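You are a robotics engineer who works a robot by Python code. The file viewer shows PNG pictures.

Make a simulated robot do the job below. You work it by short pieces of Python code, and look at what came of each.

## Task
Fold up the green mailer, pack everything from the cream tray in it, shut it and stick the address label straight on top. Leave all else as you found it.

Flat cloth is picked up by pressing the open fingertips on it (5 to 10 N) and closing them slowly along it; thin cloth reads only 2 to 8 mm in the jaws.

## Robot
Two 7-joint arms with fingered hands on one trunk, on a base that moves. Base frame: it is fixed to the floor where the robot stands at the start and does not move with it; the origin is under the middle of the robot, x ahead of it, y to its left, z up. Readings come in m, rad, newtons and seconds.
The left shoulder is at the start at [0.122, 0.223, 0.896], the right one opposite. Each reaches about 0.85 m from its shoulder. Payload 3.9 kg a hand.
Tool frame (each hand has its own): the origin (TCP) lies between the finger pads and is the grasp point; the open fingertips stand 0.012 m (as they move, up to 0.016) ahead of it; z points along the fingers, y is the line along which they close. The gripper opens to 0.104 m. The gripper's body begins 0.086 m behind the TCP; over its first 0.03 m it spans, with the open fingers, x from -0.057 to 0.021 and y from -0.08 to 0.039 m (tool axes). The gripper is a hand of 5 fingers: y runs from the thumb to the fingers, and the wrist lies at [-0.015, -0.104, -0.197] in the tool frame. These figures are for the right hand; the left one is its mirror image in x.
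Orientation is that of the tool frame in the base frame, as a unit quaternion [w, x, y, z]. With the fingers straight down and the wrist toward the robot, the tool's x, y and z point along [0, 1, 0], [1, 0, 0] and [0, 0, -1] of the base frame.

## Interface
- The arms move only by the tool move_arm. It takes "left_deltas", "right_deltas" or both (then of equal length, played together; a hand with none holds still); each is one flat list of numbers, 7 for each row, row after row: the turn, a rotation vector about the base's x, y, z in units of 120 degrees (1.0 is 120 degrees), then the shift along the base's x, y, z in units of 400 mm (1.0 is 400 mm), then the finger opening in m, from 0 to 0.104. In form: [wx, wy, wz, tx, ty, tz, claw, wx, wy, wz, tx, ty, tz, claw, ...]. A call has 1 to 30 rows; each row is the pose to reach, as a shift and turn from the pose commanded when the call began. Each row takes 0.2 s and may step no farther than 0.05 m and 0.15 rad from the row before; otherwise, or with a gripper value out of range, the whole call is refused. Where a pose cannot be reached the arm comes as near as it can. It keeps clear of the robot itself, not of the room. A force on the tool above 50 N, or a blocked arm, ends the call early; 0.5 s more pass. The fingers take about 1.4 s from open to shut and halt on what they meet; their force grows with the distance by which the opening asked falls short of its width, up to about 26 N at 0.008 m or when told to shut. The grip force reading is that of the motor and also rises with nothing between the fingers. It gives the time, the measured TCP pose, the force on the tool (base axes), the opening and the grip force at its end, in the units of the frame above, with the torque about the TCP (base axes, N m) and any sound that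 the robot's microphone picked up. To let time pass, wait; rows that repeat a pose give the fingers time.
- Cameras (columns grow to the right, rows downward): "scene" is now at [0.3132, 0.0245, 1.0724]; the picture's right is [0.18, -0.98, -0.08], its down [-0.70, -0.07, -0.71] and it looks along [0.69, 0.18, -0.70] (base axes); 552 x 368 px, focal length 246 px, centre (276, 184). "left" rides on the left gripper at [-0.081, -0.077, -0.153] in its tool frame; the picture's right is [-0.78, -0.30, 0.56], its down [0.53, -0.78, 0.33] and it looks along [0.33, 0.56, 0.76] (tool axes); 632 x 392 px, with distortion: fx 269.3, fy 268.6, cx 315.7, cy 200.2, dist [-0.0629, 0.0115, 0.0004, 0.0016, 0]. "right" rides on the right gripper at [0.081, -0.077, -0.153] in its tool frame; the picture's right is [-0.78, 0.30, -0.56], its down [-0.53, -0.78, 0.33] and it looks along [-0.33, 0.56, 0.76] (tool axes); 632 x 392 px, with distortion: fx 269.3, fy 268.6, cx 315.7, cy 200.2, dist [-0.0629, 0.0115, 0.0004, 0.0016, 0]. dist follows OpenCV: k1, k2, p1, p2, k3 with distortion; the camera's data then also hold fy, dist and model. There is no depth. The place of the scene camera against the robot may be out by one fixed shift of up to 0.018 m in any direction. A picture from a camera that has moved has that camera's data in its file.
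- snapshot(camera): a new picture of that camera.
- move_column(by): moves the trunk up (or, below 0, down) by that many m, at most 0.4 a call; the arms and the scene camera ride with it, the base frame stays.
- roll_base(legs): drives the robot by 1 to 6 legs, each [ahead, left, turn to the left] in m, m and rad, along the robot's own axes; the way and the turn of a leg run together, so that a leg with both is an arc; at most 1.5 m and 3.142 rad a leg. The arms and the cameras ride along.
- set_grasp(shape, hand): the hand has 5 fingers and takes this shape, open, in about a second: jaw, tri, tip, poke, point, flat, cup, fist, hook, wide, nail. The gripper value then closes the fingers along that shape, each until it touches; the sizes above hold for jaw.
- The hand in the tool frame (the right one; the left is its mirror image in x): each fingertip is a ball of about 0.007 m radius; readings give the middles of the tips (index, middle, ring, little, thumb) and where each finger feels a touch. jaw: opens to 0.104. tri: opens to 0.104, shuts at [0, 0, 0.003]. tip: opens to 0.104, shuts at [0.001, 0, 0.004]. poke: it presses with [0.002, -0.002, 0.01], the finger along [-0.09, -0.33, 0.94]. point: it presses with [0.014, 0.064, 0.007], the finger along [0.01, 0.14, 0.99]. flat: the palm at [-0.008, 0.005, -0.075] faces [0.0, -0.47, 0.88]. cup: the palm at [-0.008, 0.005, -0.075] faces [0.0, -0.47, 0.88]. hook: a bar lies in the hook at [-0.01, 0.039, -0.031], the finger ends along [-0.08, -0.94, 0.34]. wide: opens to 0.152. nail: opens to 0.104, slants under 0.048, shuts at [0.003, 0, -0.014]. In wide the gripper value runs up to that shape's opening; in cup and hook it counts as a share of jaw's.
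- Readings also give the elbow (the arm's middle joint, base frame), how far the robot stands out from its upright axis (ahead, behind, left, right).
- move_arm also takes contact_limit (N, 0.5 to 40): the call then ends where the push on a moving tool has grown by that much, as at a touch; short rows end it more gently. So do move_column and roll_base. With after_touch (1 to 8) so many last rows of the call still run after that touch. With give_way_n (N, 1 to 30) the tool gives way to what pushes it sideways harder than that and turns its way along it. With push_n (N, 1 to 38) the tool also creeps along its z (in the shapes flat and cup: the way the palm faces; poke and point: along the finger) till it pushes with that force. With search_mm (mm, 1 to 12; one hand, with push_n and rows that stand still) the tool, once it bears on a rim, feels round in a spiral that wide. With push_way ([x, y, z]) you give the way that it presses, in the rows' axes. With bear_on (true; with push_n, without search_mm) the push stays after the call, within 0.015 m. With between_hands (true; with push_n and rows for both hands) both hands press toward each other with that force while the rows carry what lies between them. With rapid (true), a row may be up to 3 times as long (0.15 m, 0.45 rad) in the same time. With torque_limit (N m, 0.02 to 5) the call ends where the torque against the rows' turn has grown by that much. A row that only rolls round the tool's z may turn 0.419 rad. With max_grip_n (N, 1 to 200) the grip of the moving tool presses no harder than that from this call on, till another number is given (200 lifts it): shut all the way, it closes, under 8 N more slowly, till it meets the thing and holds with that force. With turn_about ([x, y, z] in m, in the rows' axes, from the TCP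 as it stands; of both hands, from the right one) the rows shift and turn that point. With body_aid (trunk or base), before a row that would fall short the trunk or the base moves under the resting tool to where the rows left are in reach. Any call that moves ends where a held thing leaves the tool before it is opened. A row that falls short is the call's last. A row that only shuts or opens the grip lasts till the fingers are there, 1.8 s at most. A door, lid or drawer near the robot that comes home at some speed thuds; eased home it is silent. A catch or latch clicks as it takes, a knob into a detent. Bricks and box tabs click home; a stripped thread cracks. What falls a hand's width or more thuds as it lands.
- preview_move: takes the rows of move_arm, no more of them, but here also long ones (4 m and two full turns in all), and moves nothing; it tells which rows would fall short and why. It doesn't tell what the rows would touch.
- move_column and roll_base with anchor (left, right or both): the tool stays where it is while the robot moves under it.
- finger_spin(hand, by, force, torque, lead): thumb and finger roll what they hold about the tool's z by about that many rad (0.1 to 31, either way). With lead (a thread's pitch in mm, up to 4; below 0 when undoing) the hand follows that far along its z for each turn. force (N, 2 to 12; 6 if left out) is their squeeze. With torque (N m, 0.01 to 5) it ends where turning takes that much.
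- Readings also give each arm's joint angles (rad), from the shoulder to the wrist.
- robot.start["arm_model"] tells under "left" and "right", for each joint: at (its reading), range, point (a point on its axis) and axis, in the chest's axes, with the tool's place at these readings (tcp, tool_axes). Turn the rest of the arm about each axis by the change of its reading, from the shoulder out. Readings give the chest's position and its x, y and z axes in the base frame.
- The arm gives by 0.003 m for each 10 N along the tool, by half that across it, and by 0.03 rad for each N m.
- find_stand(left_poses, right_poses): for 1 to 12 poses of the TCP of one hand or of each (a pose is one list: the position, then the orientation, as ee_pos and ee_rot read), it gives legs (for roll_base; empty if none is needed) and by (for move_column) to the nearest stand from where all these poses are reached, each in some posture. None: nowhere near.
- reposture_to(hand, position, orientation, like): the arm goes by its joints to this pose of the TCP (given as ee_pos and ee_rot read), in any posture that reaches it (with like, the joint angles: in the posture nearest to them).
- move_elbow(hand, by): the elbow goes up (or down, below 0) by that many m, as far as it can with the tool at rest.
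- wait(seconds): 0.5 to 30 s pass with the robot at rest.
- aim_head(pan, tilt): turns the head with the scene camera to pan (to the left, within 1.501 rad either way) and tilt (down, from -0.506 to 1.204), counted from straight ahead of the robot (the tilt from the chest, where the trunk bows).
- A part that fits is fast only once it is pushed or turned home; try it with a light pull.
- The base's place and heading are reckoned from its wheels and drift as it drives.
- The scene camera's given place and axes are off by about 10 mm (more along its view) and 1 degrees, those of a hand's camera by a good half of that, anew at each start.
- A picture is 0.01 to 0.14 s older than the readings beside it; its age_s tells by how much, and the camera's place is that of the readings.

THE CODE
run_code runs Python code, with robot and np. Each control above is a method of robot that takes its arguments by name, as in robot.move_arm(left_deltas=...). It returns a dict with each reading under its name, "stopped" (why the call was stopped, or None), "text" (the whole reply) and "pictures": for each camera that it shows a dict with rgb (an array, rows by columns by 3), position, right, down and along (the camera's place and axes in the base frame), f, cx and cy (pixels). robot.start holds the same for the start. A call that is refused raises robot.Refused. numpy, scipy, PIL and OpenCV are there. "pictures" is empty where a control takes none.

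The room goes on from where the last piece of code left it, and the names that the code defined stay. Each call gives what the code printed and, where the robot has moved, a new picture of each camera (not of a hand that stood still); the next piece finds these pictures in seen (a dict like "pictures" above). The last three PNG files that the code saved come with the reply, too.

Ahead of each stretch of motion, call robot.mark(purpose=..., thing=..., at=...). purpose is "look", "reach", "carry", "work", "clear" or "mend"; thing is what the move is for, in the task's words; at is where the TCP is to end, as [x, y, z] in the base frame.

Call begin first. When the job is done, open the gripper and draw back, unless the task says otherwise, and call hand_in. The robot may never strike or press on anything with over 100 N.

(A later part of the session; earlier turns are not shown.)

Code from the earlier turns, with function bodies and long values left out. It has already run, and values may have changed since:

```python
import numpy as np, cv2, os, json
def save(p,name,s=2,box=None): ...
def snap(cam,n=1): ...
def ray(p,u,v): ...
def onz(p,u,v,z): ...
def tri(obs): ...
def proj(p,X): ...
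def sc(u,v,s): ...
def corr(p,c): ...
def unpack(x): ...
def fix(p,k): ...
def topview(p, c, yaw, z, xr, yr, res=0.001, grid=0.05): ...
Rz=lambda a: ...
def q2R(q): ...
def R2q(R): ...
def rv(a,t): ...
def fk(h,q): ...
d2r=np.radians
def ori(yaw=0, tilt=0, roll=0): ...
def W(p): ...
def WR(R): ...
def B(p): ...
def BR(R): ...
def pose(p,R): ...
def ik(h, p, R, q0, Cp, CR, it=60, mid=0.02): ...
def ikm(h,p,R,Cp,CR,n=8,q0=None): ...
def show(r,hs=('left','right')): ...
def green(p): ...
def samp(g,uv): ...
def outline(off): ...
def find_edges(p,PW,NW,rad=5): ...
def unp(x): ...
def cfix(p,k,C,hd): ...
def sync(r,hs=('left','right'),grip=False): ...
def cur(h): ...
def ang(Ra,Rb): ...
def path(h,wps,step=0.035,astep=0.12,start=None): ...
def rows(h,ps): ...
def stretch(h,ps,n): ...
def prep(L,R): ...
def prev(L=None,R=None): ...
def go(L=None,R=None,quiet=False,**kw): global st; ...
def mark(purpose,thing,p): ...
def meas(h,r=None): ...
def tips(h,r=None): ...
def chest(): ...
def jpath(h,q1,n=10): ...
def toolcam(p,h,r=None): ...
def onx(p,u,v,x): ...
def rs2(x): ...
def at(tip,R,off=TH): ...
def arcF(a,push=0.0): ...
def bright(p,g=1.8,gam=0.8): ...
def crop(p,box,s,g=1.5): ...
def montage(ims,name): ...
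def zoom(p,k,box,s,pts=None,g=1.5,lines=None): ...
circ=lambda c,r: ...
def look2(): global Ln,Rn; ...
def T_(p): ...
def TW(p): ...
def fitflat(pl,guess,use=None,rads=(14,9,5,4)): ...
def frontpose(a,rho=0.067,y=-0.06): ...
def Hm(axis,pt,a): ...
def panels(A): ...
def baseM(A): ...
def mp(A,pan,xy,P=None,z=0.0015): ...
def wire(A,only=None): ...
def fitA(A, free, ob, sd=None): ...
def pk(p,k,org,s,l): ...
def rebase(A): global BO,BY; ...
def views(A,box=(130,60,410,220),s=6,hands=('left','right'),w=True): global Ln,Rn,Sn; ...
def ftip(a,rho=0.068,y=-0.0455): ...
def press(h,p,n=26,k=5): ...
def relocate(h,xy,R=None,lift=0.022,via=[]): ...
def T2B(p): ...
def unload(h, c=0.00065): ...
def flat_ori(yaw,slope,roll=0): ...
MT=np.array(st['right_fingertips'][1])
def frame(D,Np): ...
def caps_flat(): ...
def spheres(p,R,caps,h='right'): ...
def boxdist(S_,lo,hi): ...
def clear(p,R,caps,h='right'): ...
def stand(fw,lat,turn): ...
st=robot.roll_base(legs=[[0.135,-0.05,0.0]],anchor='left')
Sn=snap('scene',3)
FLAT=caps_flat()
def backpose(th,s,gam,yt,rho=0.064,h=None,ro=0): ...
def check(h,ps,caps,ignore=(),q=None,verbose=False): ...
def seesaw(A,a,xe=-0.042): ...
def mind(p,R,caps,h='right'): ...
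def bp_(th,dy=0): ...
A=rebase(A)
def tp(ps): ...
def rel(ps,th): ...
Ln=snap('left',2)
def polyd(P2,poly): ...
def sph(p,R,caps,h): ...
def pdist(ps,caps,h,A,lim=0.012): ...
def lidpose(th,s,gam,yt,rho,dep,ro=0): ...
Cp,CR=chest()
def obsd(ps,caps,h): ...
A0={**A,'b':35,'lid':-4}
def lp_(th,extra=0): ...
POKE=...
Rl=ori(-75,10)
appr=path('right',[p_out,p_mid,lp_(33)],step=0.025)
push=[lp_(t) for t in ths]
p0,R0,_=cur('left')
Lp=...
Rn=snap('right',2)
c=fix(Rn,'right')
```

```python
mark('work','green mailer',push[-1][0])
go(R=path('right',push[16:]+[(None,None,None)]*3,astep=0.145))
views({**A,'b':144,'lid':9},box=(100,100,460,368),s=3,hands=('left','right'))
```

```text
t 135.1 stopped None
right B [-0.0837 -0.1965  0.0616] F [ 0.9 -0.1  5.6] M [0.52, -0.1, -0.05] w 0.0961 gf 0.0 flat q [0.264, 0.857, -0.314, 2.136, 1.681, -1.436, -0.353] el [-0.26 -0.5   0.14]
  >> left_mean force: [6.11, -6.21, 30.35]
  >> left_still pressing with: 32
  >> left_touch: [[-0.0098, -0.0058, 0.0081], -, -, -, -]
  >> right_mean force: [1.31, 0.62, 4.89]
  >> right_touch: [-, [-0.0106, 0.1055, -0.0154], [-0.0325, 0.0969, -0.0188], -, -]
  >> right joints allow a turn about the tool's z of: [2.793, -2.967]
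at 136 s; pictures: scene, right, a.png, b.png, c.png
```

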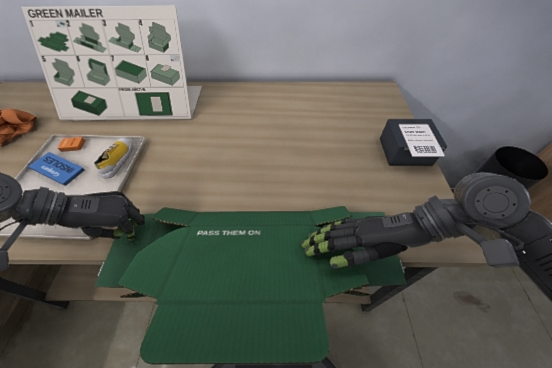

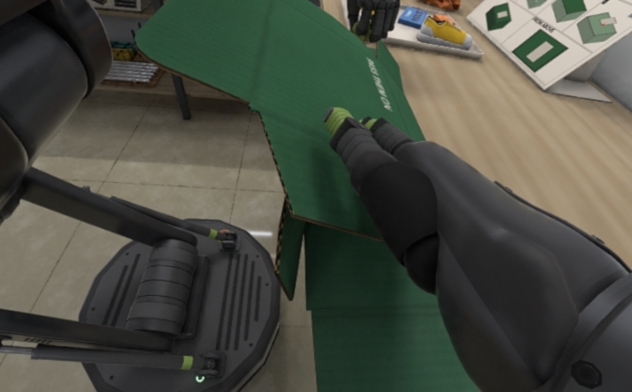

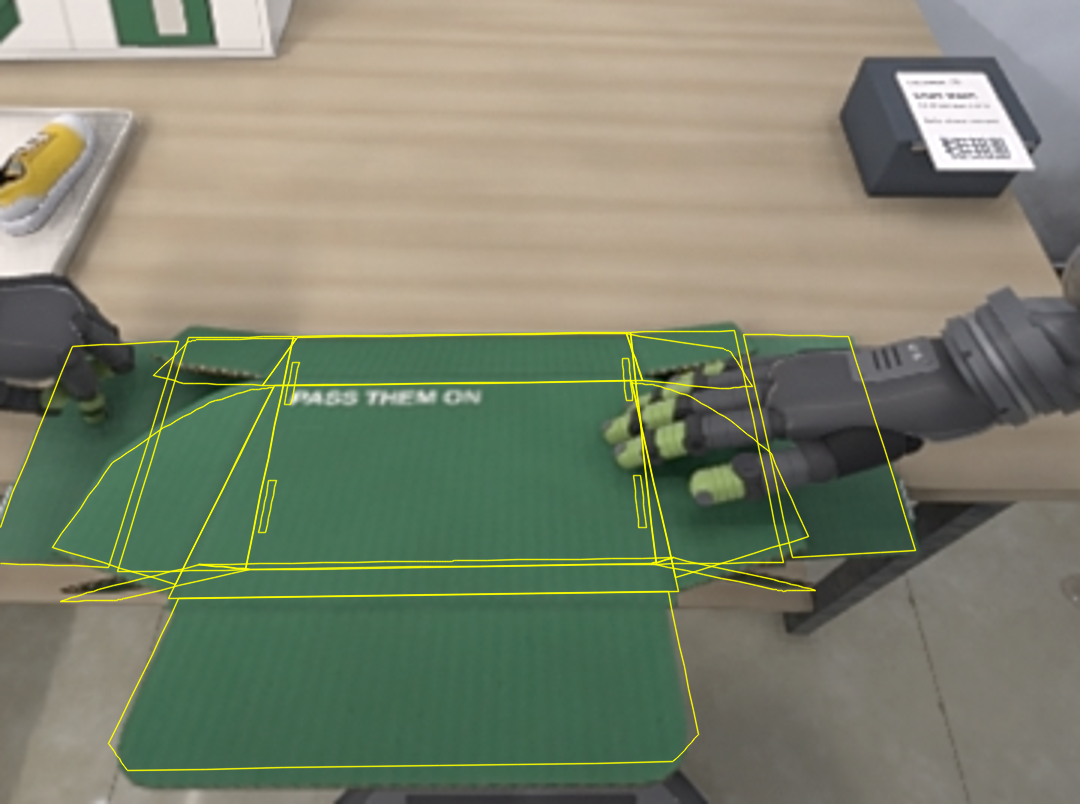

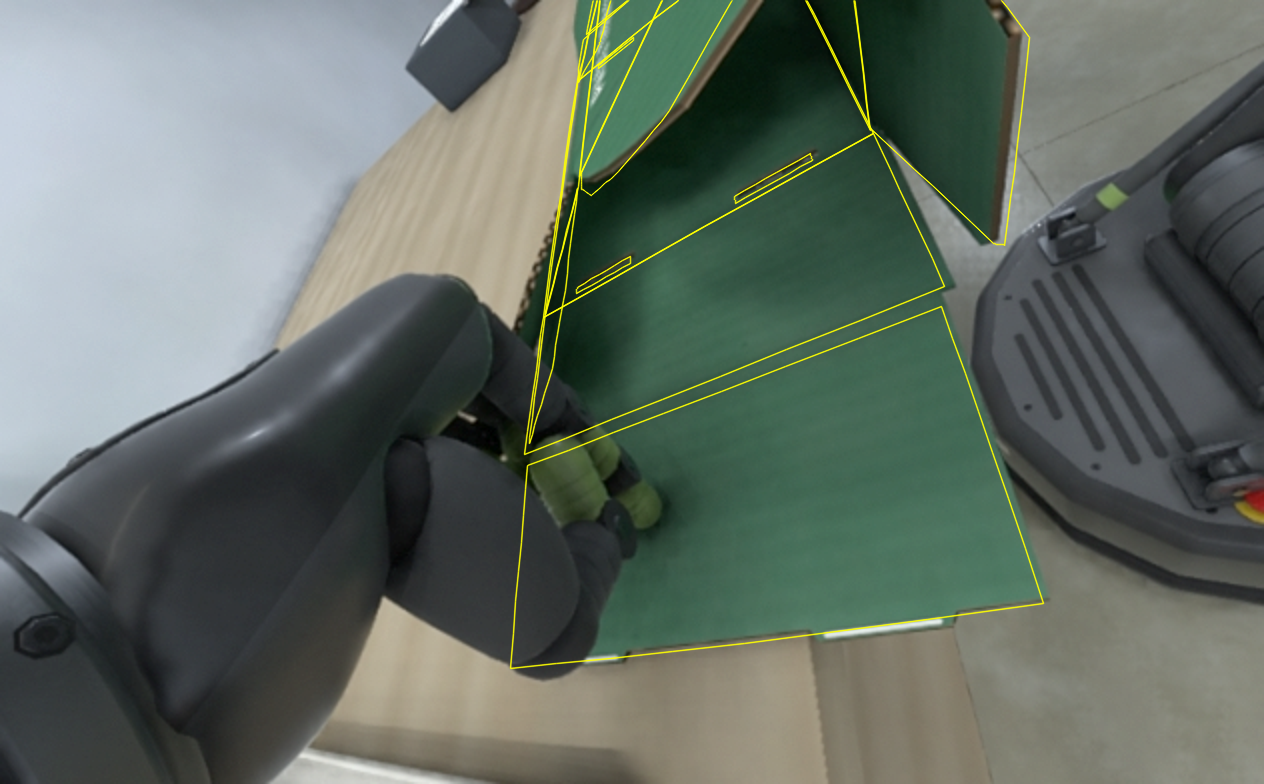

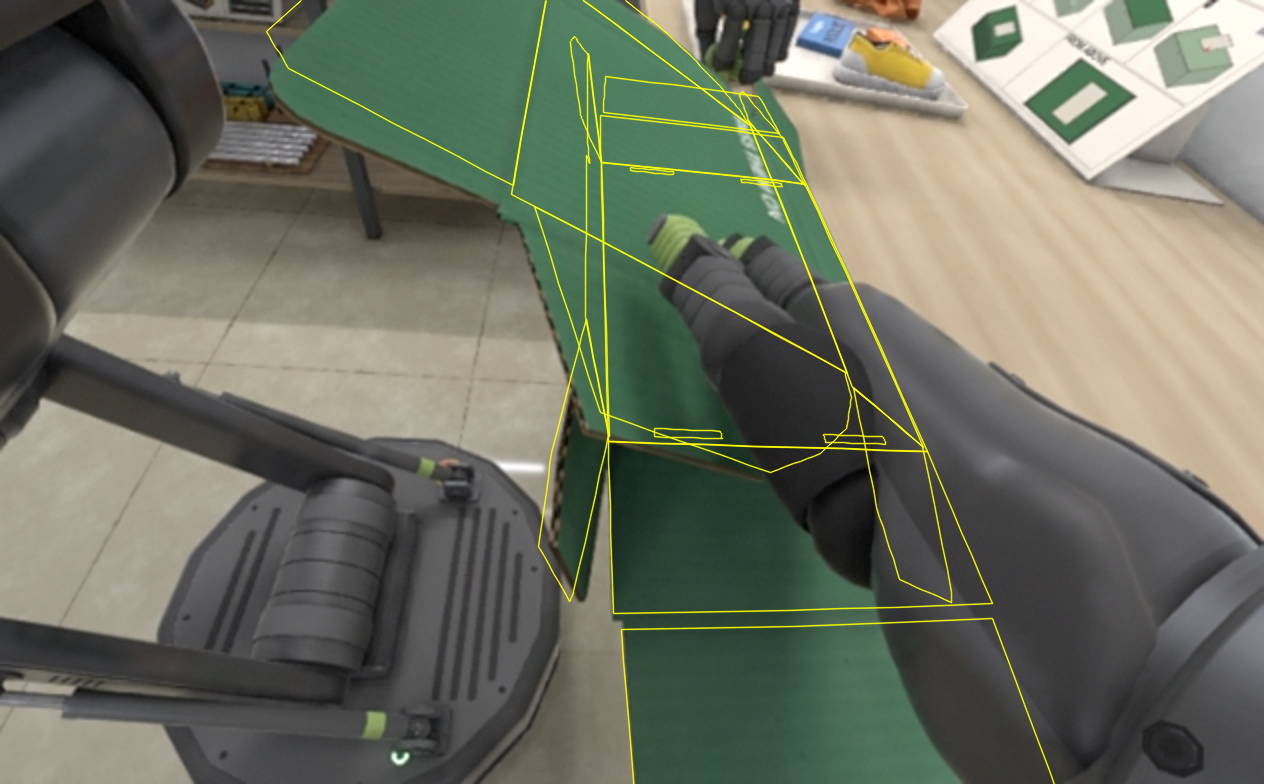

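```python
def padpose(h,tip,a,gam,ro=0):
    # flat hand as an upright paddle, thumb up, fingers pointing inward (a: heading turned toward +x), gam: dip
    D=np.array([np.sin(d2r(a))*np.cos(d2r(gam)),np.cos(d2r(a))*np.cos(d2r(gam)),-np.sin(d2r(gam))])
    N=np.array([-np.cos(d2r(a)),np.sin(d2r(a)),0]);R=rv(D,-d2r(ro))@frame(D,N)
    p=at(tip,R,MT)
    if h=='left':
        My=np.diag([1,-1,1.]);R=My@R@np.diag([-1,1,1.]);p=My@p
    return p,R,0.104
def eartip(which,psi,e,z,th):
    # right-hand side; which=+1 back, -1 front
    x0=0.087+z/np.tan(d2r(th));s,c=np.sin(d2r(psi)),np.cos(d2r(psi))
    dx=-e*s+0.0095*c;dy=-e*c-0.0095*s
    return np.array([which*(x0+dx),-0.13+dy,z])
def earang(ps,h,A,key,lo):
    for a in np.arange(lo,170,1.0):
        d=pdist(ps,FLAT,h,{**A,key:a},0.05).get(key)
        if d is None or (d[0]>=0 and d[2]=='-') or d[0]>25: return a,d
    return None,None
A1={**A,'b':78,'lid':2,'beR':-18,'beL':-18,'f':80,'feR':-10,'feL':-10}
e0=padpose('right',[0.137,-0.19,0.044],8,24)
back=path('right',[lp_(t) for t in (140,130,120,110,100,90,82)]+[padpose('right',[0.142,-0.175,0.10],10,10),e0],step=0.035,astep=0.145)
q=np.array(st['right_joint angles'])
for ps in back:
    q,e,er,mg,el=ik('right',W(ps[0]),WR(ps[1]),q,Cp,CR,30)
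    print((ps[0]+ps[1]@MT).round(3),round(e,3),round(mg,2),q.round(2),obsd(ps,FLAT,'right'),pdist(ps,FLAT,'right',A1))
```

```text
[-0.024 -0.105  0.088] 0.0 0.46 [ 0.39  0.94 -0.47  2.05  1.82 -1.38 -0.35] {} {}
[-0.017 -0.106  0.099] 0.0 0.53 [ 0.46  0.94 -0.53  1.99  1.92 -1.39 -0.35] {} {}
[-0.009 -0.106  0.108] 0.0 0.58 [ 0.5   0.92 -0.54  1.92  2.   -1.43 -0.33] {} {}
[-0.    -0.106  0.117] 0.0 0.53 [ 0.52  0.88 -0.53  1.85  2.06 -1.47 -0.31] {} {}
[ 0.01  -0.106  0.125] 0.0 0.49 [ 0.52  0.84 -0.5   1.79  2.1  -1.52 -0.27] {} {}
[ 0.02  -0.107  0.133] 0.0 0.45 [ 0.51  0.79 -0.47  1.74  2.13 -1.56 -0.22] {} {}
[ 0.032 -0.108  0.139] 0.0 0.42 [ 0.5   0.74 -0.42  1.68  2.15 -1.59 -0.16] {} {}
[ 0.043 -0.108  0.145] 0.0 0.39 [ 0.49  0.69 -0.38  1.64  2.17 -1.62 -0.09] {} {}
[ 0.057 -0.109  0.15 ] 0.0 0.36 [ 0.49  0.63 -0.33  1.58  2.18 -1.65 -0.02] {} {}
[ 0.071 -0.109  0.154] 0.0 0.34 [ 0.49  0.58 -0.29  1.53  2.19 -1.67  0.05] {} {}
[ 0.086 -0.11   0.156] 0.0 0.32 [ 0.49  0.52 -0.24  1.48  2.19 -1.68  0.12] {} {}
[ 0.101 -0.11   0.158] 0.0 0.32 [ 0.49  0.47 -0.19  1.44  2.18 -1.69  0.2 ] {} {'lid': (5.1, 2.9, '+'), 'wR': (4.9, 3.9, '+')}
[ 0.115 -0.112  0.158] 0.0 0.32 [ 0.48  0.42 -0.15  1.4   2.17 -1.69  0.26] {} {'lid': (-7.4, 2.9, '+'), 'wR': (-6.1, 2.8, '+')}
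[ 0.129 -0.114  0.157] 0.0 0.32 [ 0.48  0.38 -0.1   1.37  2.16 -1.68  0.32] {} {'lid': (-4.5, 0.9, '-'), 'wR': (-9.2, 1.5, '-')}
[ 0.134 -0.134  0.138] 0.0 0.27 [ 0.55  0.46 -0.18  1.28  2.15 -1.74  0.25] {'label': (25.2, 8.0)} {'beR': (10.8, 3.9, '-'), 'wR': (-10.0, 4.9, '-')}
[ 0.138 -0.154  0.119] 0.0 0.23 [ 0.63  0.55 -0.29  1.2   2.15 -1.77  0.17] {'label': (21.4, 8.0)} {'beR': (2.2, 3.9, '-'), 'wR': (1.4, 4.9, '-')}
[ 0.142 -0.175  0.1  ] 0.0 0.2 [ 0.72  0.62 -0.42  1.11  2.15 -1.8   0.08] {'label': (21.9, 8.0)} {'beR': (3.7, 3.9, '-')}
[ 0.14  -0.182  0.072] 0.0 0.23 [ 0.76  0.66 -0.53  1.11  2.12 -1.78  0.08] {'label': (23.8, 8.0)} {'beR': (-0.6, 2.7, '-')}
[ 0.137 -0.19   0.044] 0.0 0.25 [ 0.82  0.7  -0.65  1.1   2.08 -1.76  0.08] {'table': (9.1, 3.9), 'label': (25.2, 8.0)} {'beR': (-0.4, 1.7, '-')}
at 136 s; pictures: none, as the robot has not moved
```

```python
bk=[lp_(t) for t in np.linspace(143,76,11)]
mark('work','green mailer',bk[-1][0])
go(R=path('right',bk,astep=0.148))
views(A1,box=(100,0,460,320),s=3,hands=('left','right'))
```

```text
t 139.9 stopped None
right B [ 0.0627 -0.1784  0.1736] F [ 0.7 -0.8  0. ] M [0.0, -0.02, -0.03] w 0.0961 gf 0.1 flat q [0.504, 0.527, -0.335, 1.346, 2.403, -1.48, 0.264] el [-0.19 -0.43  0.1 ]
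  >> left_still pressing with: 32
  >> left_touch: [[-0.006, -0.0012, 0.0089], -, -, -, -]
  >> right_touch: [-, -, -, -, [0.0332, 0.0357, -0.0498]]
  >> right joints allow a turn about the tool's z of: [1.745, -1.396]
at 140 s; pictures: scene, right, a.png, b.png, c.png
```

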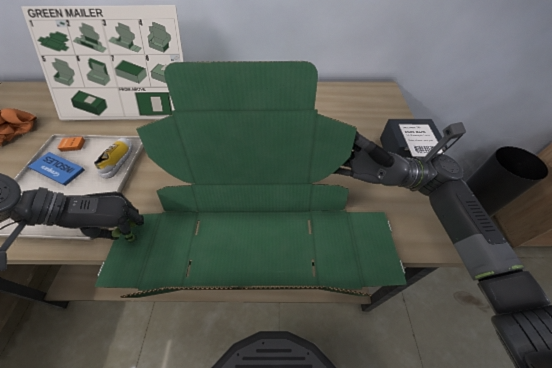

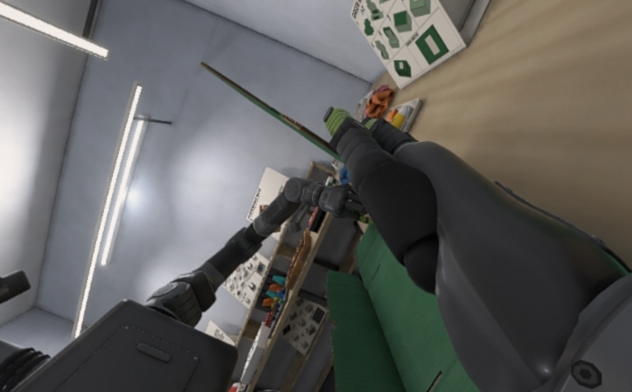

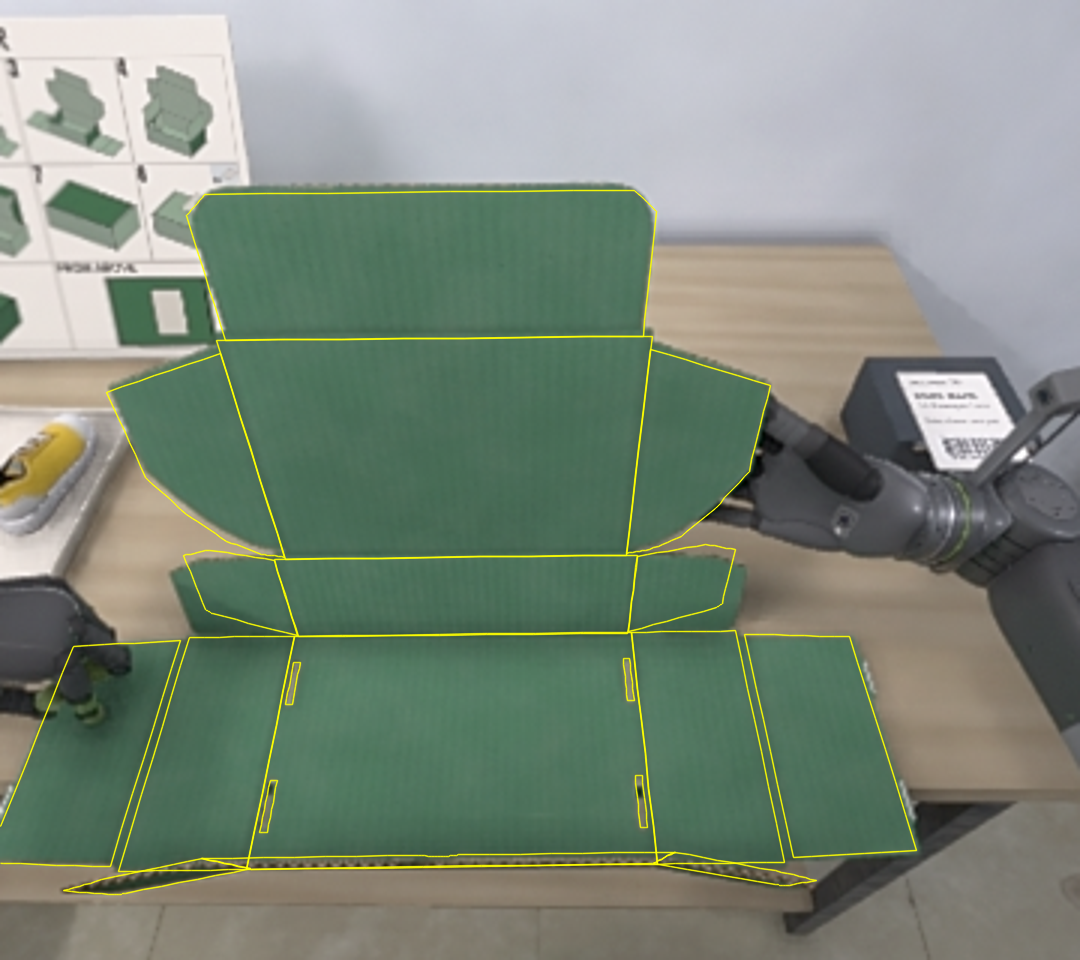

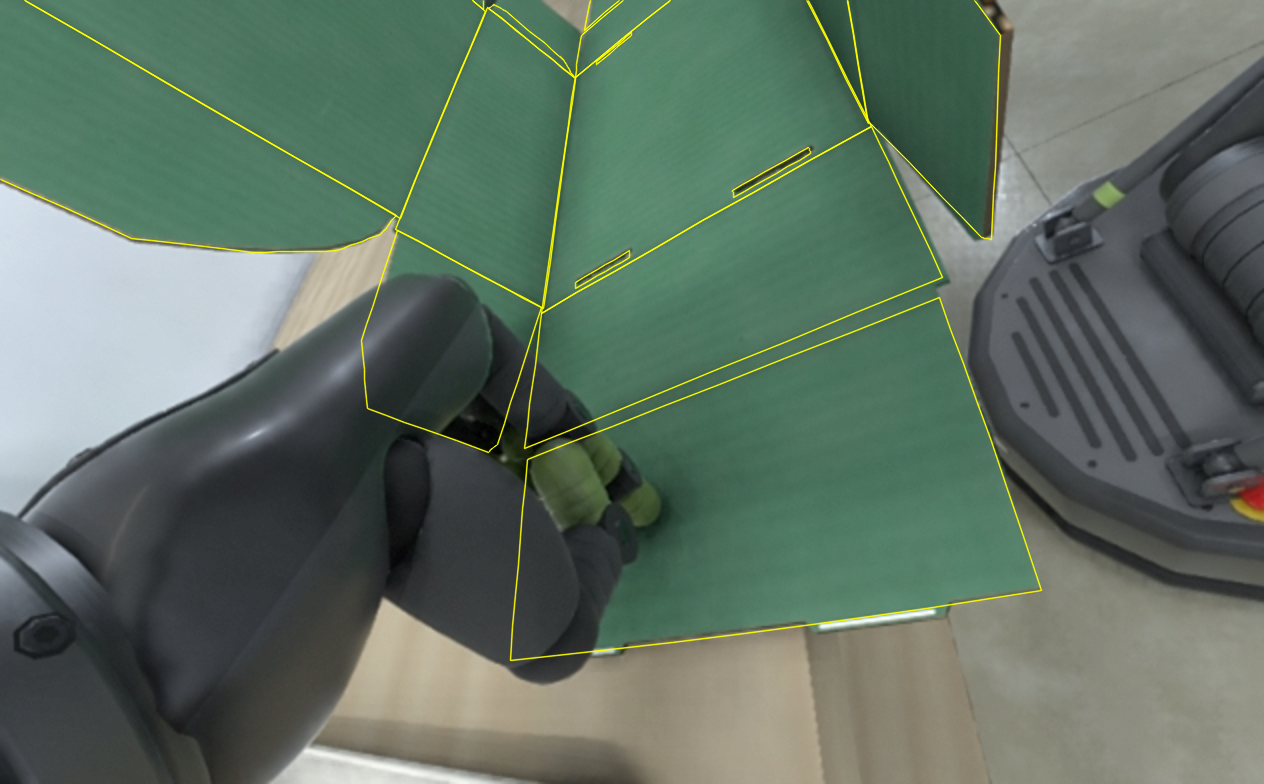

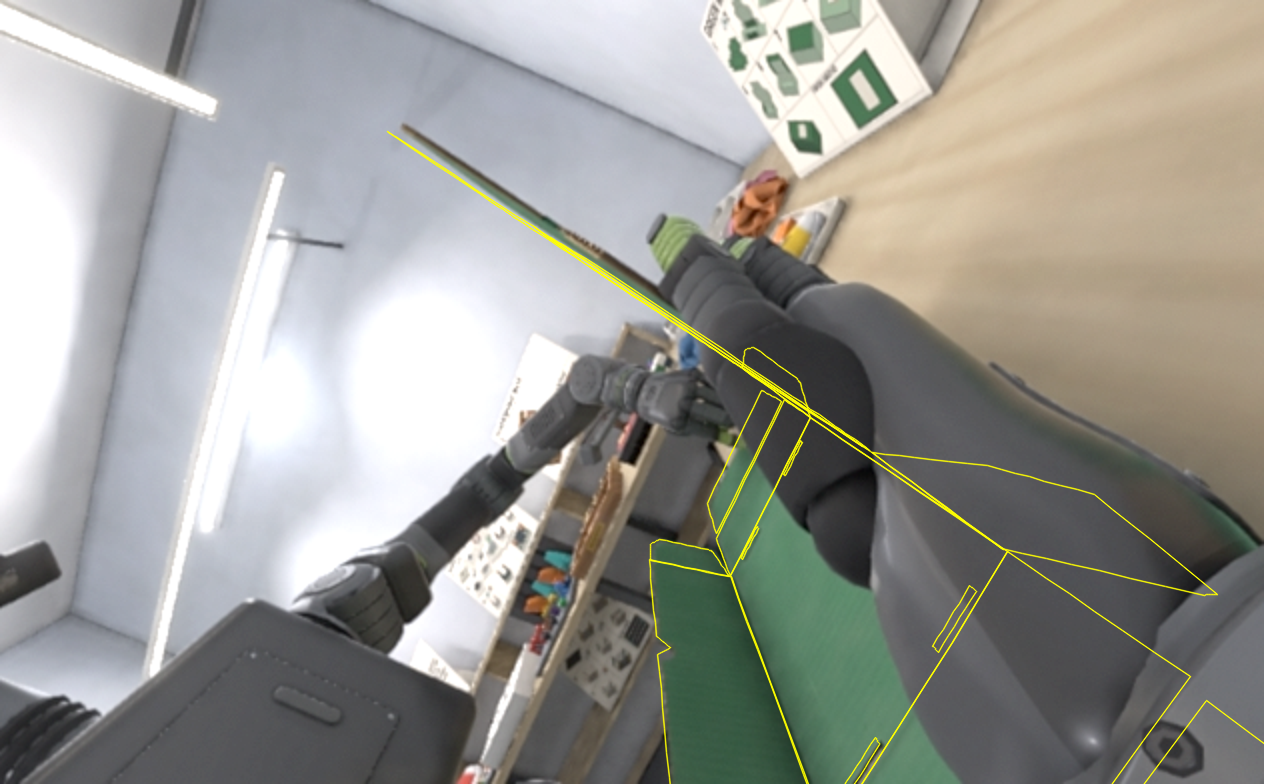

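```python
EARP=np.array([(0.0015,0),(0.0025,0.078),(0.006,0.083),(0.064,0.083),(0.0765,0.056),(0.081,0)])
def earsim(pss,h,which,th0,kb,M=0.08,psi0=0,caps=None,thmax=96):
    out=[];psi=psi0
    for ps in pss:
        C,r,k=sph(ps[0],ps[1],caps or FLAT,h)
        if h=='left':C=C*[1,-1,1]
        C=C*[which,1,1]-[0.087,-0.13,0.001];best=None
        for th in np.arange(40,thmax+.1,1.):
            t=d2r(th);rho=C@[np.cos(t),0,np.sin(t)];m=C@[-np.sin(t),0,np.cos(t)];yy=-C[:,1]
            wd=np.hypot(polyd(np.c_[rho,yy],[(0,0),(0.25 if which>0 else .082,0),(0.25 if which>0 else .082,-.26),(0,-.26)]),m)-r
            if wd.min()<0 and m[wd.argmin()]>0: continue
            sel=(np.hypot(m,yy)<0.1)&(rho<0.095)
            req=psi0;info=None
            if sel.any():
                ang_=np.degrees(np.arctan2(m[sel],yy[sel]));ang_=np.where(ang_<-90,ang_+360,ang_)
                ps_=np.arange(-20,179,1.)[:,None];e=np.sin(d2r(ps_))*m[sel]+np.cos(d2r(ps_))*yy[sel];n=np.cos(d2r(ps_))*m[sel]-np.sin(d2r(ps_))*yy[sel]
                rr=np.broadcast_to(rho[sel],e.shape)
                d=np.hypot(polyd(np.c_[rr.ravel(),e.ravel()],EARP).reshape(e.shape),n)-r[sel]-0.00075
                hit=np.where((d<0).any(1))[0]
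                if len(hit):
                    i=hit[-1];j=d[i].argmin()
                    if ps_[i,0]+1>req: req=ps_[i,0]+1;info=(round(k[sel][j],1),round(e[i,j],3),round(rr[i,j],3))
            E=0.5*kb*(th-th0)**2+M*req
            if best is None or E<best[0]:best=(E,th,req,info)
        out.append(best[1:] if best else None)
    return out
def earpt(which,psi,e,rho,th,off=0.0095):
    t=d2r(th);u=np.array([np.cos(t),0,np.sin(t)]);m=np.array([-np.sin(t),0,np.cos(t)]);s,c=np.sin(d2r(psi)),np.cos(d2r(psi))
    p=np.array([0.087,-0.13,0.001])+rho*u+e*(s*m-c*np.array([0,1,0]))-off*(c*m+s*np.array([0,1,0]))
    return p*[which,1,1]
BE=[([0.128,-0.192,0.042],6,26),([0.100,-0.196,0.042],6,26),([0.072,-0.192,0.042],6,26),([0.048,-0.176,0.042],8,26),([0.034,-0.152,0.042],10,26),([0.032,-0.124,0.044],12,24),([0.042,-0.098,0.047],14,22),([0.060,-0.080,0.050],16,20),([0.078,-0.070,0.052],16,18),([0.090,-0.066,0.053],16,18)]
be=[padpose('right',*b) for b in BE]
q=np.array(st['right_joint angles'])
for ps,o,o2 in zip(be,earsim(be,'right',1,73,0.0024),earsim(be,'right',1,73,0.006)):
    q,e,er,mg,el=ik('right',W(ps[0]),WR(ps[1]),q,Cp,CR,40)
    print((ps[0]+ps[1]@MT).round(3),round(e,3),round(mg,2),obsd(ps,FLAT,'right'),o,o2,{k:v for k,v in pdist(ps,FLAT,'right',{**A1,'b':o[0],'beR':o[1]}).items() if k!='beR'})
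```

```text
[ 0.128 -0.192  0.042] 0.0 0.24 {'table': (8.8, 3.9)} (np.float64(73.0), 0, None) (np.float64(73.0), 0, None) {}
[ 0.1   -0.196  0.042] 0.0 0.29 {'table': (8.8, 3.9)} (np.float64(91.0), np.float64(1.0), (np.float64(0.8), np.float64(0.074), np.float64(0.069))) (np.float64(86.0), np.float64(6.0), (np.float64(0.8), np.float64(0.074), np.float64(0.07))) {'iR': (11.6, 3.9, '+')}
[ 0.072 -0.192  0.042] 0.0 0.33 {'table': (8.8, 3.9)} (np.float64(96.0), np.float64(22.0), (np.float64(0.9), np.float64(0.062), np.float64(0.067))) (np.float64(83.0), np.float64(33.0), (np.float64(0.9), np.float64(0.067), np.float64(0.062))) {'iR': (7.3, 3.9, '+')}
[ 0.048 -0.176  0.042] 0.0 0.41 {'table': (8.8, 3.9)} (np.float64(95.0), np.float64(50.0), (np.float64(0.9), np.float64(0.058), np.float64(0.069))) (np.float64(76.0), np.float64(60.0), (np.float64(0.9), np.float64(0.074), np.float64(0.053))) {'sR': (10.2, 3.9, '+'), 'iR': (7.3, 3.9, '+')}
[ 0.034 -0.152  0.042] 0.0 0.49 {'table': (8.8, 3.9)} (np.float64(41.0), 0, None) (np.float64(41.0), 0, None) {'sR': (7.3, 3.9, '+')}
[ 0.032 -0.124  0.044] 0.0 0.55 {'table': (9.1, 3.9)} (np.float64(42.0), 0, None) (np.float64(42.0), 0, None) {'sR': (7.6, 3.9, '+')}
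[ 0.042 -0.098  0.047] 0.0 0.59 {'table': (10.4, 3.9)} (np.float64(66.0), np.float64(126.0), (np.float64(1.9), np.float64(0.067), np.float64(0.024))) (np.float64(70.0), np.float64(127.0), (np.float64(1.9), np.float64(0.066), np.float64(0.028))) {'sR': (8.9, 3.9, '+')}
[ 0.06 -0.08  0.05] 0.0 0.61 {'table': (11.7, 3.9)} (np.float64(63.0), np.float64(145.0), (np.float64(1.9), np.float64(0.068), np.float64(0.031))) (np.float64(67.0), np.float64(147.0), (np.float64(1.9), np.float64(0.066), np.float64(0.035))) {'base': (10.2, 3.9, '+'), 'sR': (11.6, 3.9, '+')}
[ 0.078 -0.07   0.052] 0.0 0.59 {'table': (12.1, 3.9)} (np.float64(61.0), np.float64(160.0), (np.float64(2.9), np.float64(0.053), np.float64(0.022))) (np.float64(64.0), np.float64(161.0), (np.float64(1.9), np.float64(0.067), np.float64(0.042))) {'base': (10.6, 3.9, '+')}
[ 0.09  -0.066  0.053] 0.0 0.58 {'table': (13.1, 3.9)} (np.float64(56.0), np.float64(169.0), (np.float64(2.9), np.float64(0.053), np.float64(0.027))) (np.float64(67.0), np.float64(175.0), (np.float64(2.9), np.float64(0.052), np.float64(0.03))) {'base': (11.6, 3.9, '+'), 'b': (9.9, 3.9, '+')}
at 140 s; pictures: none, as the robot has not moved
```

```python
def showear(BEl,h,which,th0,kbs,key,wk,q=None,psi0=0):
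    be=[padpose(h,*b) for b in BEl];q=np.array(st[h+'_joint angles']) if q is None else q;Cp,CR=chest()
    f=lambda o:None if o is None else (int(o[0]),int(o[1]),None if o[2] is None else tuple(float(v) for v in o[2]))
    for ps,o,o2 in zip(be,earsim(be,h,which,th0,kbs[0],psi0=psi0),earsim(be,h,which,th0,kbs[1],psi0=psi0)):
        q,e,er,mg,el=ik(h,W(ps[0]),WR(ps[1]),q,Cp,CR,40)
        print((ps[0]+ps[1]@MT*1).round(3) if h=='right' else (ps[0]+ps[1]@(MT*[-1,1,1])).round(3),round(e,3),round(mg,2),q.round(1),obsd(ps,FLAT,h),f(o),f(o2),{k:v for k,v in pdist(ps,FLAT,h,{**A1,wk:o[0],key:o[1]},0.01).items() if k!=key})
    return be,q
A1.update(b=74,lid=0,beR=0,beL=0)
for ro in (-25,25):
    ps=padpose('right',[0.1,-0.19,0.042],6,26,ro);print(ro,tp(ps).round(3).tolist())
```

```text
-25 [[0.104, -0.19, 0.067], [0.1, -0.19, 0.042], [0.089, -0.205, 0.027], [0.077, -0.236, 0.021], [0.118, -0.222, 0.108]]
25 [[0.086, -0.19, 0.062], [0.1, -0.19, 0.042], [0.108, -0.207, 0.027], [0.114, -0.24, 0.021], [0.075, -0.217, 0.108]]
at 140 s; pictures: none, as the robot has not moved
```

```python
BE=[([0.128,-0.186,0.044],4,26,-28),([0.104,-0.188,0.044],4,26,-28),([0.080,-0.183,0.044],4,26,-28),([0.060,-0.168,0.044],6,26,-26),([0.048,-0.146,0.044],8,26,-22),([0.045,-0.122,0.045],10,25,-16),([0.052,-0.100,0.046],13,24,-10),([0.064,-0.084,0.048],16,22,-6),([0.077,-0.075,0.050],17,20,-4),([0.084,-0.072,0.051],17,20,-4)]
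be,q=showear(BE,'right',1,73,(0.0024,0.006),'beR','b')
print()
FE=[([-0.125,-0.188,0.044],0,26,25),([-0.102,-0.189,0.044],0,26,25),([-0.078,-0.183,0.044],0,26,25),([-0.058,-0.168,0.044],0,26,22),([-0.045,-0.146,0.044],0,26,18),([-0.041,-0.122,0.045],0,25,14),([-0.047,-0.100,0.046],-2,24,8),([-0.058,-0.084,0.047],-4,22,4),([-0.069,-0.075,0.048],-5,20,2),([-0.075,-0.072,0.049],-5,20,2)]
fe,q=showear(FE,'right',-1,80,(0.0037,0.008),'feR','f',q,psi0=-10)
```

```text
[ 0.128 -0.186  0.044] 0.0 0.2 [ 0.8  0.6 -0.5  1.1  2.2 -1.8  0.5] {'table': (15.1, 3.9), 'label': (11.5, 8.0)} (73, 0, None) (73, 0, None) {}
[ 0.104 -0.188  0.044] 0.0 0.23 [ 0.7  0.7 -0.5  1.2  2.2 -1.8  0.6] {'table': (15.1, 3.9), 'label': (25.1, 8.0)} (84, 6, (2.8, 0.081, 0.034)) (79, 8, (2.8, 0.081, 0.034)) {}
[ 0.08  -0.183  0.044] 0.0 0.27 [ 0.6  0.7 -0.5  1.3  2.2 -1.7  0.6] {'table': (15.1, 3.9)} (85, 25, (2.9, 0.07, 0.027)) (79, 27, (2.9, 0.071, 0.024)) {}
[ 0.06  -0.168  0.044] 0.0 0.35 [ 0.5  0.7 -0.4  1.5  2.2 -1.7  0.6] {'table': (14.5, 3.9)} (96, 43, (2.9, 0.063, 0.032)) (79, 53, (0.9, 0.051, 0.062)) {}
[ 0.048 -0.146  0.044] 0.0 0.42 [ 0.4  0.7 -0.4  1.6  2.1 -1.6  0.6] {'table': (13.4, 3.9)} (76, 83, (0.9, 0.053, 0.057)) (76, 83, (0.9, 0.053, 0.057)) {}
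[ 0.045 -0.122  0.045] 0.0 0.49 [ 0.4  0.7 -0.4  1.7  2.  -1.5  0.6] {'table': (12.3, 3.9)} (69, 108, (1.9, 0.055, 0.026)) (69, 108, (1.9, 0.055, 0.026)) {}
[ 0.052 -0.1    0.046] 0.0 0.55 [ 0.4  0.7 -0.4  1.7  2.  -1.5  0.6] {'table': (11.6, 3.9)} (66, 130, (1.9, 0.058, 0.027)) (69, 131, (1.9, 0.057, 0.029)) {}
[ 0.064 -0.084  0.048] 0.0 0.6 [ 0.4  0.6 -0.4  1.7  1.9 -1.4  0.5] {'table': (11.5, 3.9)} (62, 146, (1.9, 0.062, 0.031)) (66, 148, (1.9, 0.06, 0.034)) {}
[ 0.077 -0.075  0.05 ] 0.0 0.61 [ 0.4  0.6 -0.4  1.7  1.9 -1.4  0.5] {'table': (11.8, 3.9)} (57, 156, (1.9, 0.065, 0.036)) (63, 159, (1.9, 0.063, 0.039)) {}
[ 0.084 -0.072  0.051] 0.0 0.6 [ 0.4  0.6 -0.4  1.7  1.9 -1.4  0.5] {'table': (12.8, 3.9)} (56, 161, (2.9, 0.05, 0.021)) (63, 165, (1.9, 0.063, 0.043)) {}

[-0.125 -0.188  0.044] 0.0 0.4 [-0.1  1.2 -0.2  2.1  2.  -1.4 -0.2] {} (81, -10, None) (81, -10, None) {}
[-0.102 -0.189  0.044] 0.0 0.47 [ 0.1  1.2 -0.3  2.   2.1 -1.4 -0.2] {} (87, 4, (2.9, 0.074, 0.028)) (84, 5, (2.9, 0.074, 0.028)) {}
[-0.078 -0.183  0.044] 0.0 0.54 [ 0.2  1.1 -0.5  2.   2.1 -1.5 -0.2] {'table': (23.7, 3.9)} (91, 22, (2.9, 0.071, 0.028)) (83, 25, (2.9, 0.072, 0.025)) {}
[-0.058 -0.168  0.044] 0.0 0.52 [ 0.4  1.1 -0.6  1.9  2.1 -1.5 -0.1] {'table': (14.5, 3.9)} (94, 46, (1.9, 0.045, 0.045)) (84, 52, (1.9, 0.05, 0.04)) {}
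[-0.045 -0.146  0.044] 0.0 0.53 [ 0.4  1.  -0.6  1.9  2.1 -1.5 -0. ] {'table': (13.0, 3.9)} (83, 82, (1.9, 0.049, 0.038)) (83, 82, (1.9, 0.049, 0.038)) {}
[-0.041 -0.122  0.045] 0.0 0.54 [ 0.5  1.  -0.6  1.9  2.  -1.5  0.1] {'table': (12.3, 3.9)} (73, 108, (0.9, 0.053, 0.053)) (76, 109, (0.9, 0.05, 0.056)) {}
[-0.047 -0.1    0.046] 0.0 0.53 [ 0.5  0.9 -0.7  1.9  2.1 -1.5  0.2] {'table': (11.9, 3.9)} (72, 129, (1.9, 0.059, 0.03)) (74, 130, (0.9, 0.056, 0.057)) {}
[-0.058 -0.084  0.047] 0.0 0.52 [ 0.4  0.8 -0.7  1.9  2.1 -1.5  0.2] {'table': (16.7, 3.9)} (69, 145, (1.9, 0.063, 0.033)) (75, 148, (1.9, 0.06, 0.037)) {'base': (9.0, 3.9, '+'), 'sR': (9.1, 3.9, '+')}
[-0.069 -0.075  0.048] 0.0 0.52 [ 0.4  0.8 -0.6  1.9  2.1 -1.5  0.2] {'table': (25.3, 3.9)} (69, 157, (1.9, 0.064, 0.037)) (74, 160, (1.9, 0.062, 0.04)) {'base': (8.3, 3.9, '+')}
[-0.075 -0.072  0.049] 0.0 0.53 [ 0.4  0.8 -0.6  1.9  2.1 -1.5  0.2] {} (70, 163, (1.9, 0.064, 0.041)) (75, 166, (1.9, 0.062, 0.043)) {'base': (9.3, 3.9, '+')}
at 140 s; pictures: none, as the robot has not moved
```

```python
BE=[([0.131,-0.187,0.044],11,26,-28),([0.105,-0.188,0.044],8,26,-28),([0.081,-0.183,0.044],6,26,-28),([0.061,-0.168,0.044],6,26,-26),([0.048,-0.146,0.044],8,26,-22),([0.045,-0.122,0.045],10,25,-16),([0.052,-0.100,0.046],13,24,-10),([0.064,-0.084,0.048],16,22,-6),([0.077,-0.075,0.050],17,20,-4)]
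be=[padpose('right',*b) for b in BE]
dn=path('right',[padpose('right',[0.160,-0.165,0.125],20,2,-18),padpose('right',[0.150,-0.186,0.08],16,16,-24),be[0]],step=0.03,astep=0.14)
q=np.array(st['right_joint angles'])
for ps in dn:
    q,e,er,mg,el=ik('right',W(ps[0]),WR(ps[1]),q,Cp,CR,30)
    print((ps[0]+ps[1]@MT).round(3),round(e,3),round(mg,2),obsd(ps,FLAT,'right'),pdist(ps,FLAT,'right',{**A1,'b':70}),pdist(ps,FLAT,'right',{**A1,'b':77}))
```

```text
[ 0.156 -0.141  0.139] 0.0 0.34 {'label': (26.2, 8.0)} {'wR': (-9.0, 0.6, '+')} {'wR': (3.9, 0.4, '-')}
[ 0.16  -0.165  0.125] 0.0 0.3 {'label': (25.3, 8.0)} {'wR': (-0.3, 0.6, '-')} {}
[ 0.156 -0.175  0.102] 0.0 0.29 {'label': (26.5, 8.0)} {'beR': (9.4, 3.8, '-'), 'wR': (9.2, 0.7, '-')} {}
[ 0.15  -0.186  0.08 ] 0.0 0.28 {'label': (27.2, 8.0)} {'beR': (9.2, 3.9, '-')} {}
[ 0.141 -0.186  0.062] 0.0 0.29 {'table': (28.1, 3.9), 'label': (28.0, 8.0)} {'beR': (6.1, 2.6, '-')} {'beR': (11.7, 3.9, '-')}
[ 0.131 -0.187  0.044] 0.0 0.3 {'table': (15.1, 3.9), 'label': (28.1, 8.0)} {'beR': (3.3, 2.7, '-')} {'beR': (8.5, 2.7, '-')}
at 140 s; pictures: none, as the robot has not moved
```

```python
mark('work','green mailer',be[-1][0])
go(R=dn+path('right',be[1:]+[(None,None,None)]*2,step=0.03,astep=0.145,start=dn[-1]))
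views({**A1,'b':60,'beR':156},box=(180,80,420,320),s=4,hands=('left','right'))
```

```text
t 143.7 stopped None
right B [-0.0086 -0.126   0.0921] F [-1.7 -0.7  0.4] M [-0.02, -0.04, 0.03] w 0.0961 gf 0.1 flat q [0.442, 0.698, -0.536, 1.702, 2.019, -1.279, 0.403] el [-0.22 -0.46  0.12]
  >> left_mean force: [-2.07, -2.54, 32.79]
  >> left_still pressing with: 32
  >> left_touch: [[-0.006, -0.0025, 0.009], -, -, -, -]
  >> right_mean force: [-0.16, -0.29, 0.3]
  >> right_touch: [-, [-0.014, 0.1154, -0.02], -, -, -]
  >> right joints allow a turn about the tool's z of: [2.443, -1.745]
at 144 s; pictures: scene, right, a.png, b.png, c.png
```

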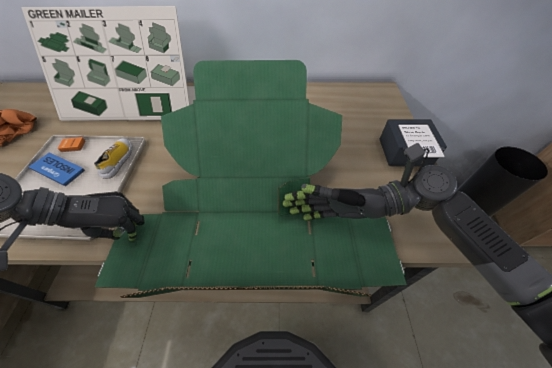

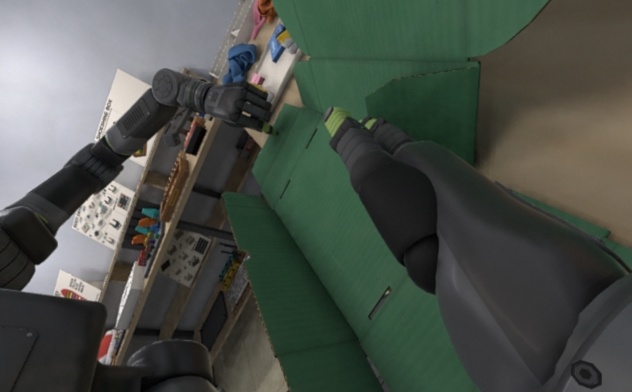

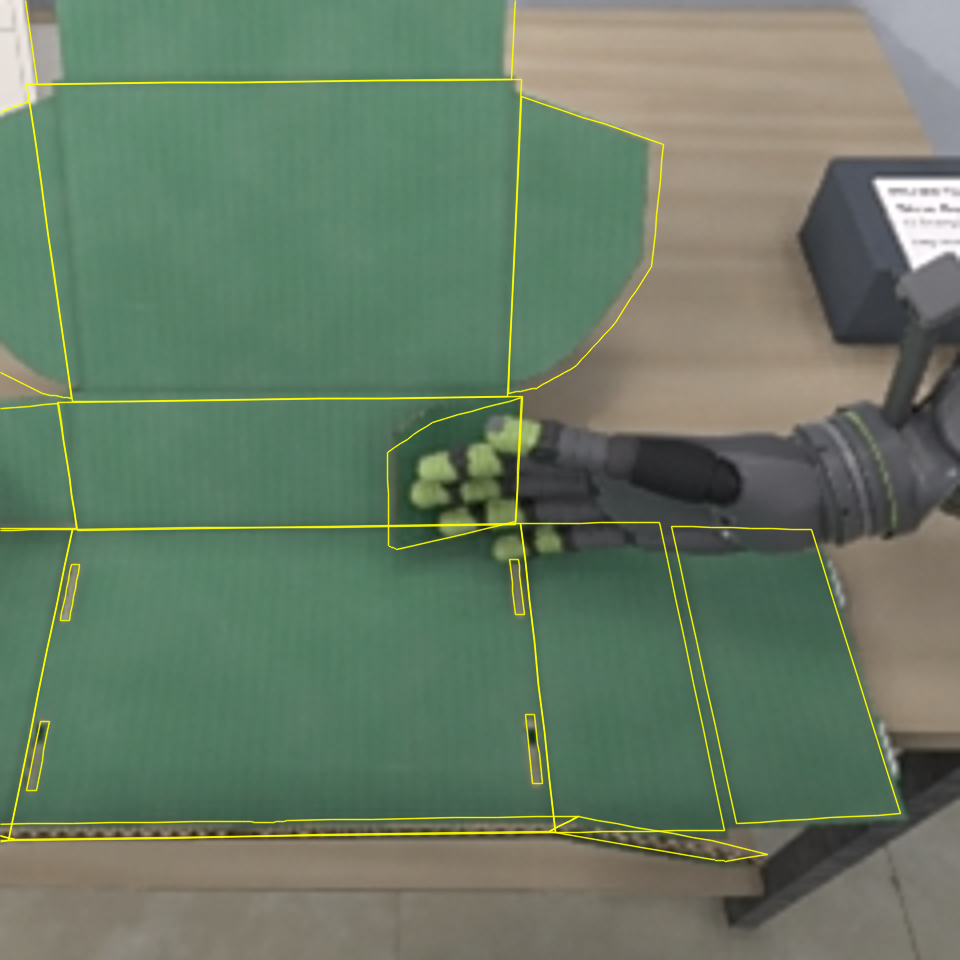

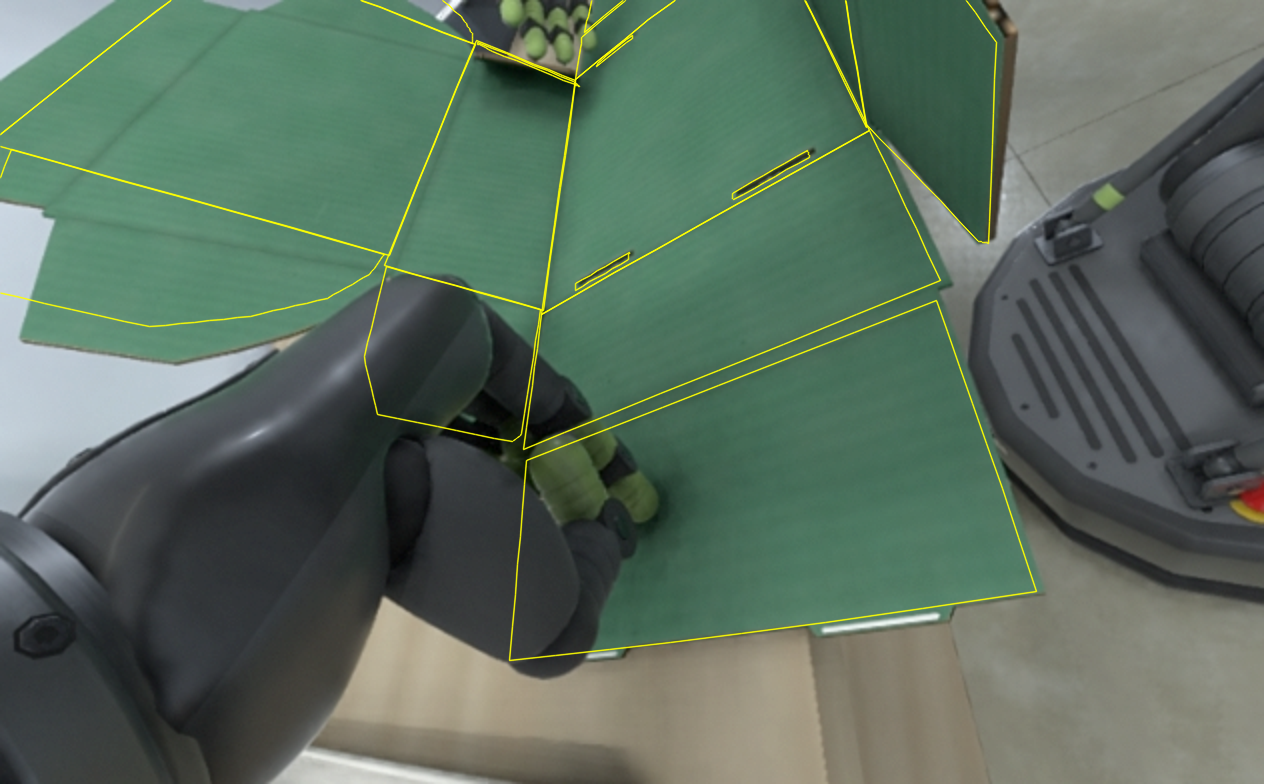

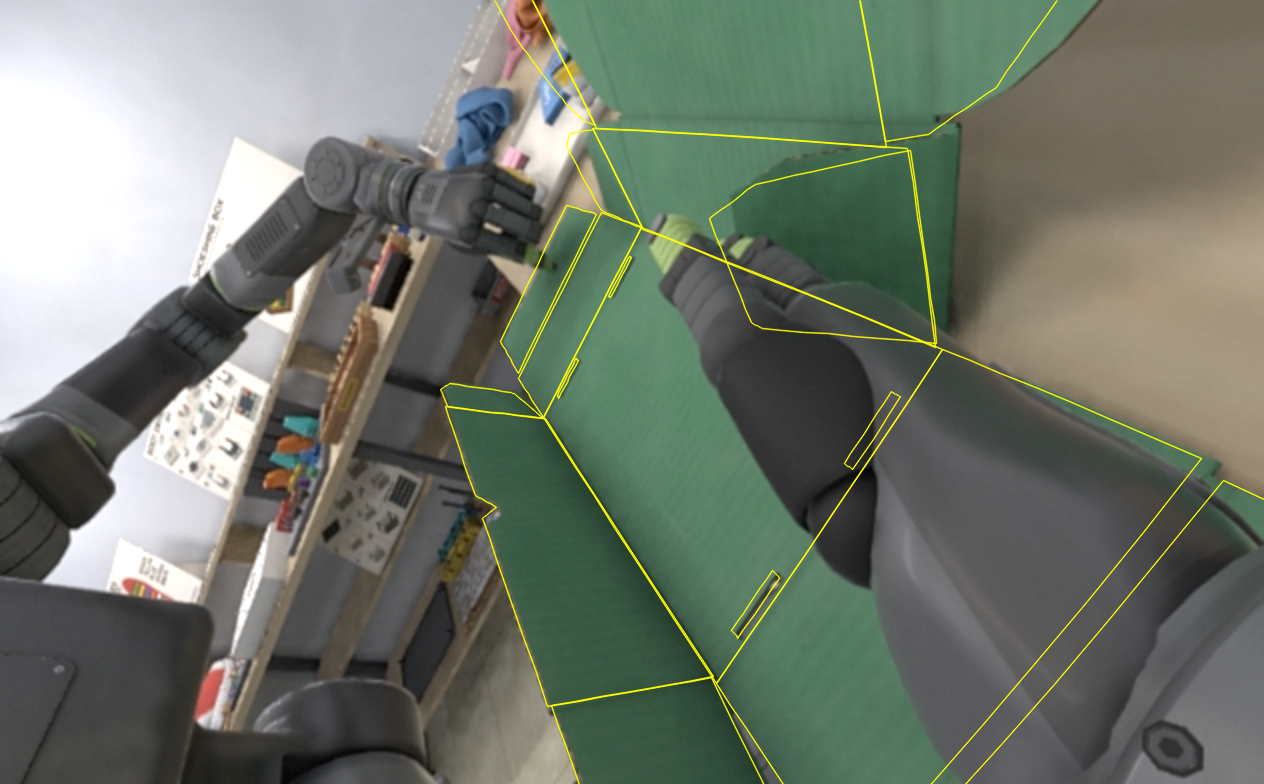

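```python
ob=pk(Rn,'right',(0,0),2,[(955,127,'beR',(0.168,-0.13)),(790,158,'beR',(0.1635,-0.186)),(732,200,'beR',(0.151,-0.213))])+pk(Sn,'scene',(180,80),4,[(393,437,'beR',(0.151,-0.213)),(430,407,'beR',(0.1635,-0.186))])+pk(Ln,'left',(0,0),2,[(22,340,'wL',(0.306,0.1955)),(178,363,'wL',(0.243,0.1955))])
A2=fitA({**A1,'b':55,'beR':150},['b','beR','lid'],ob)
```

```text
{'b': 47.1191, 'beR': 152.9833, 'lid': 5.3564} res [-1.5 -0.2 -2.6 -1.7 -2.6 -4.7 -0.6 -1.2  0.9 -0.4 -2.6  1.9 -1.3  2.4]
at 144 s; pictures: none, as the robot has not moved
```

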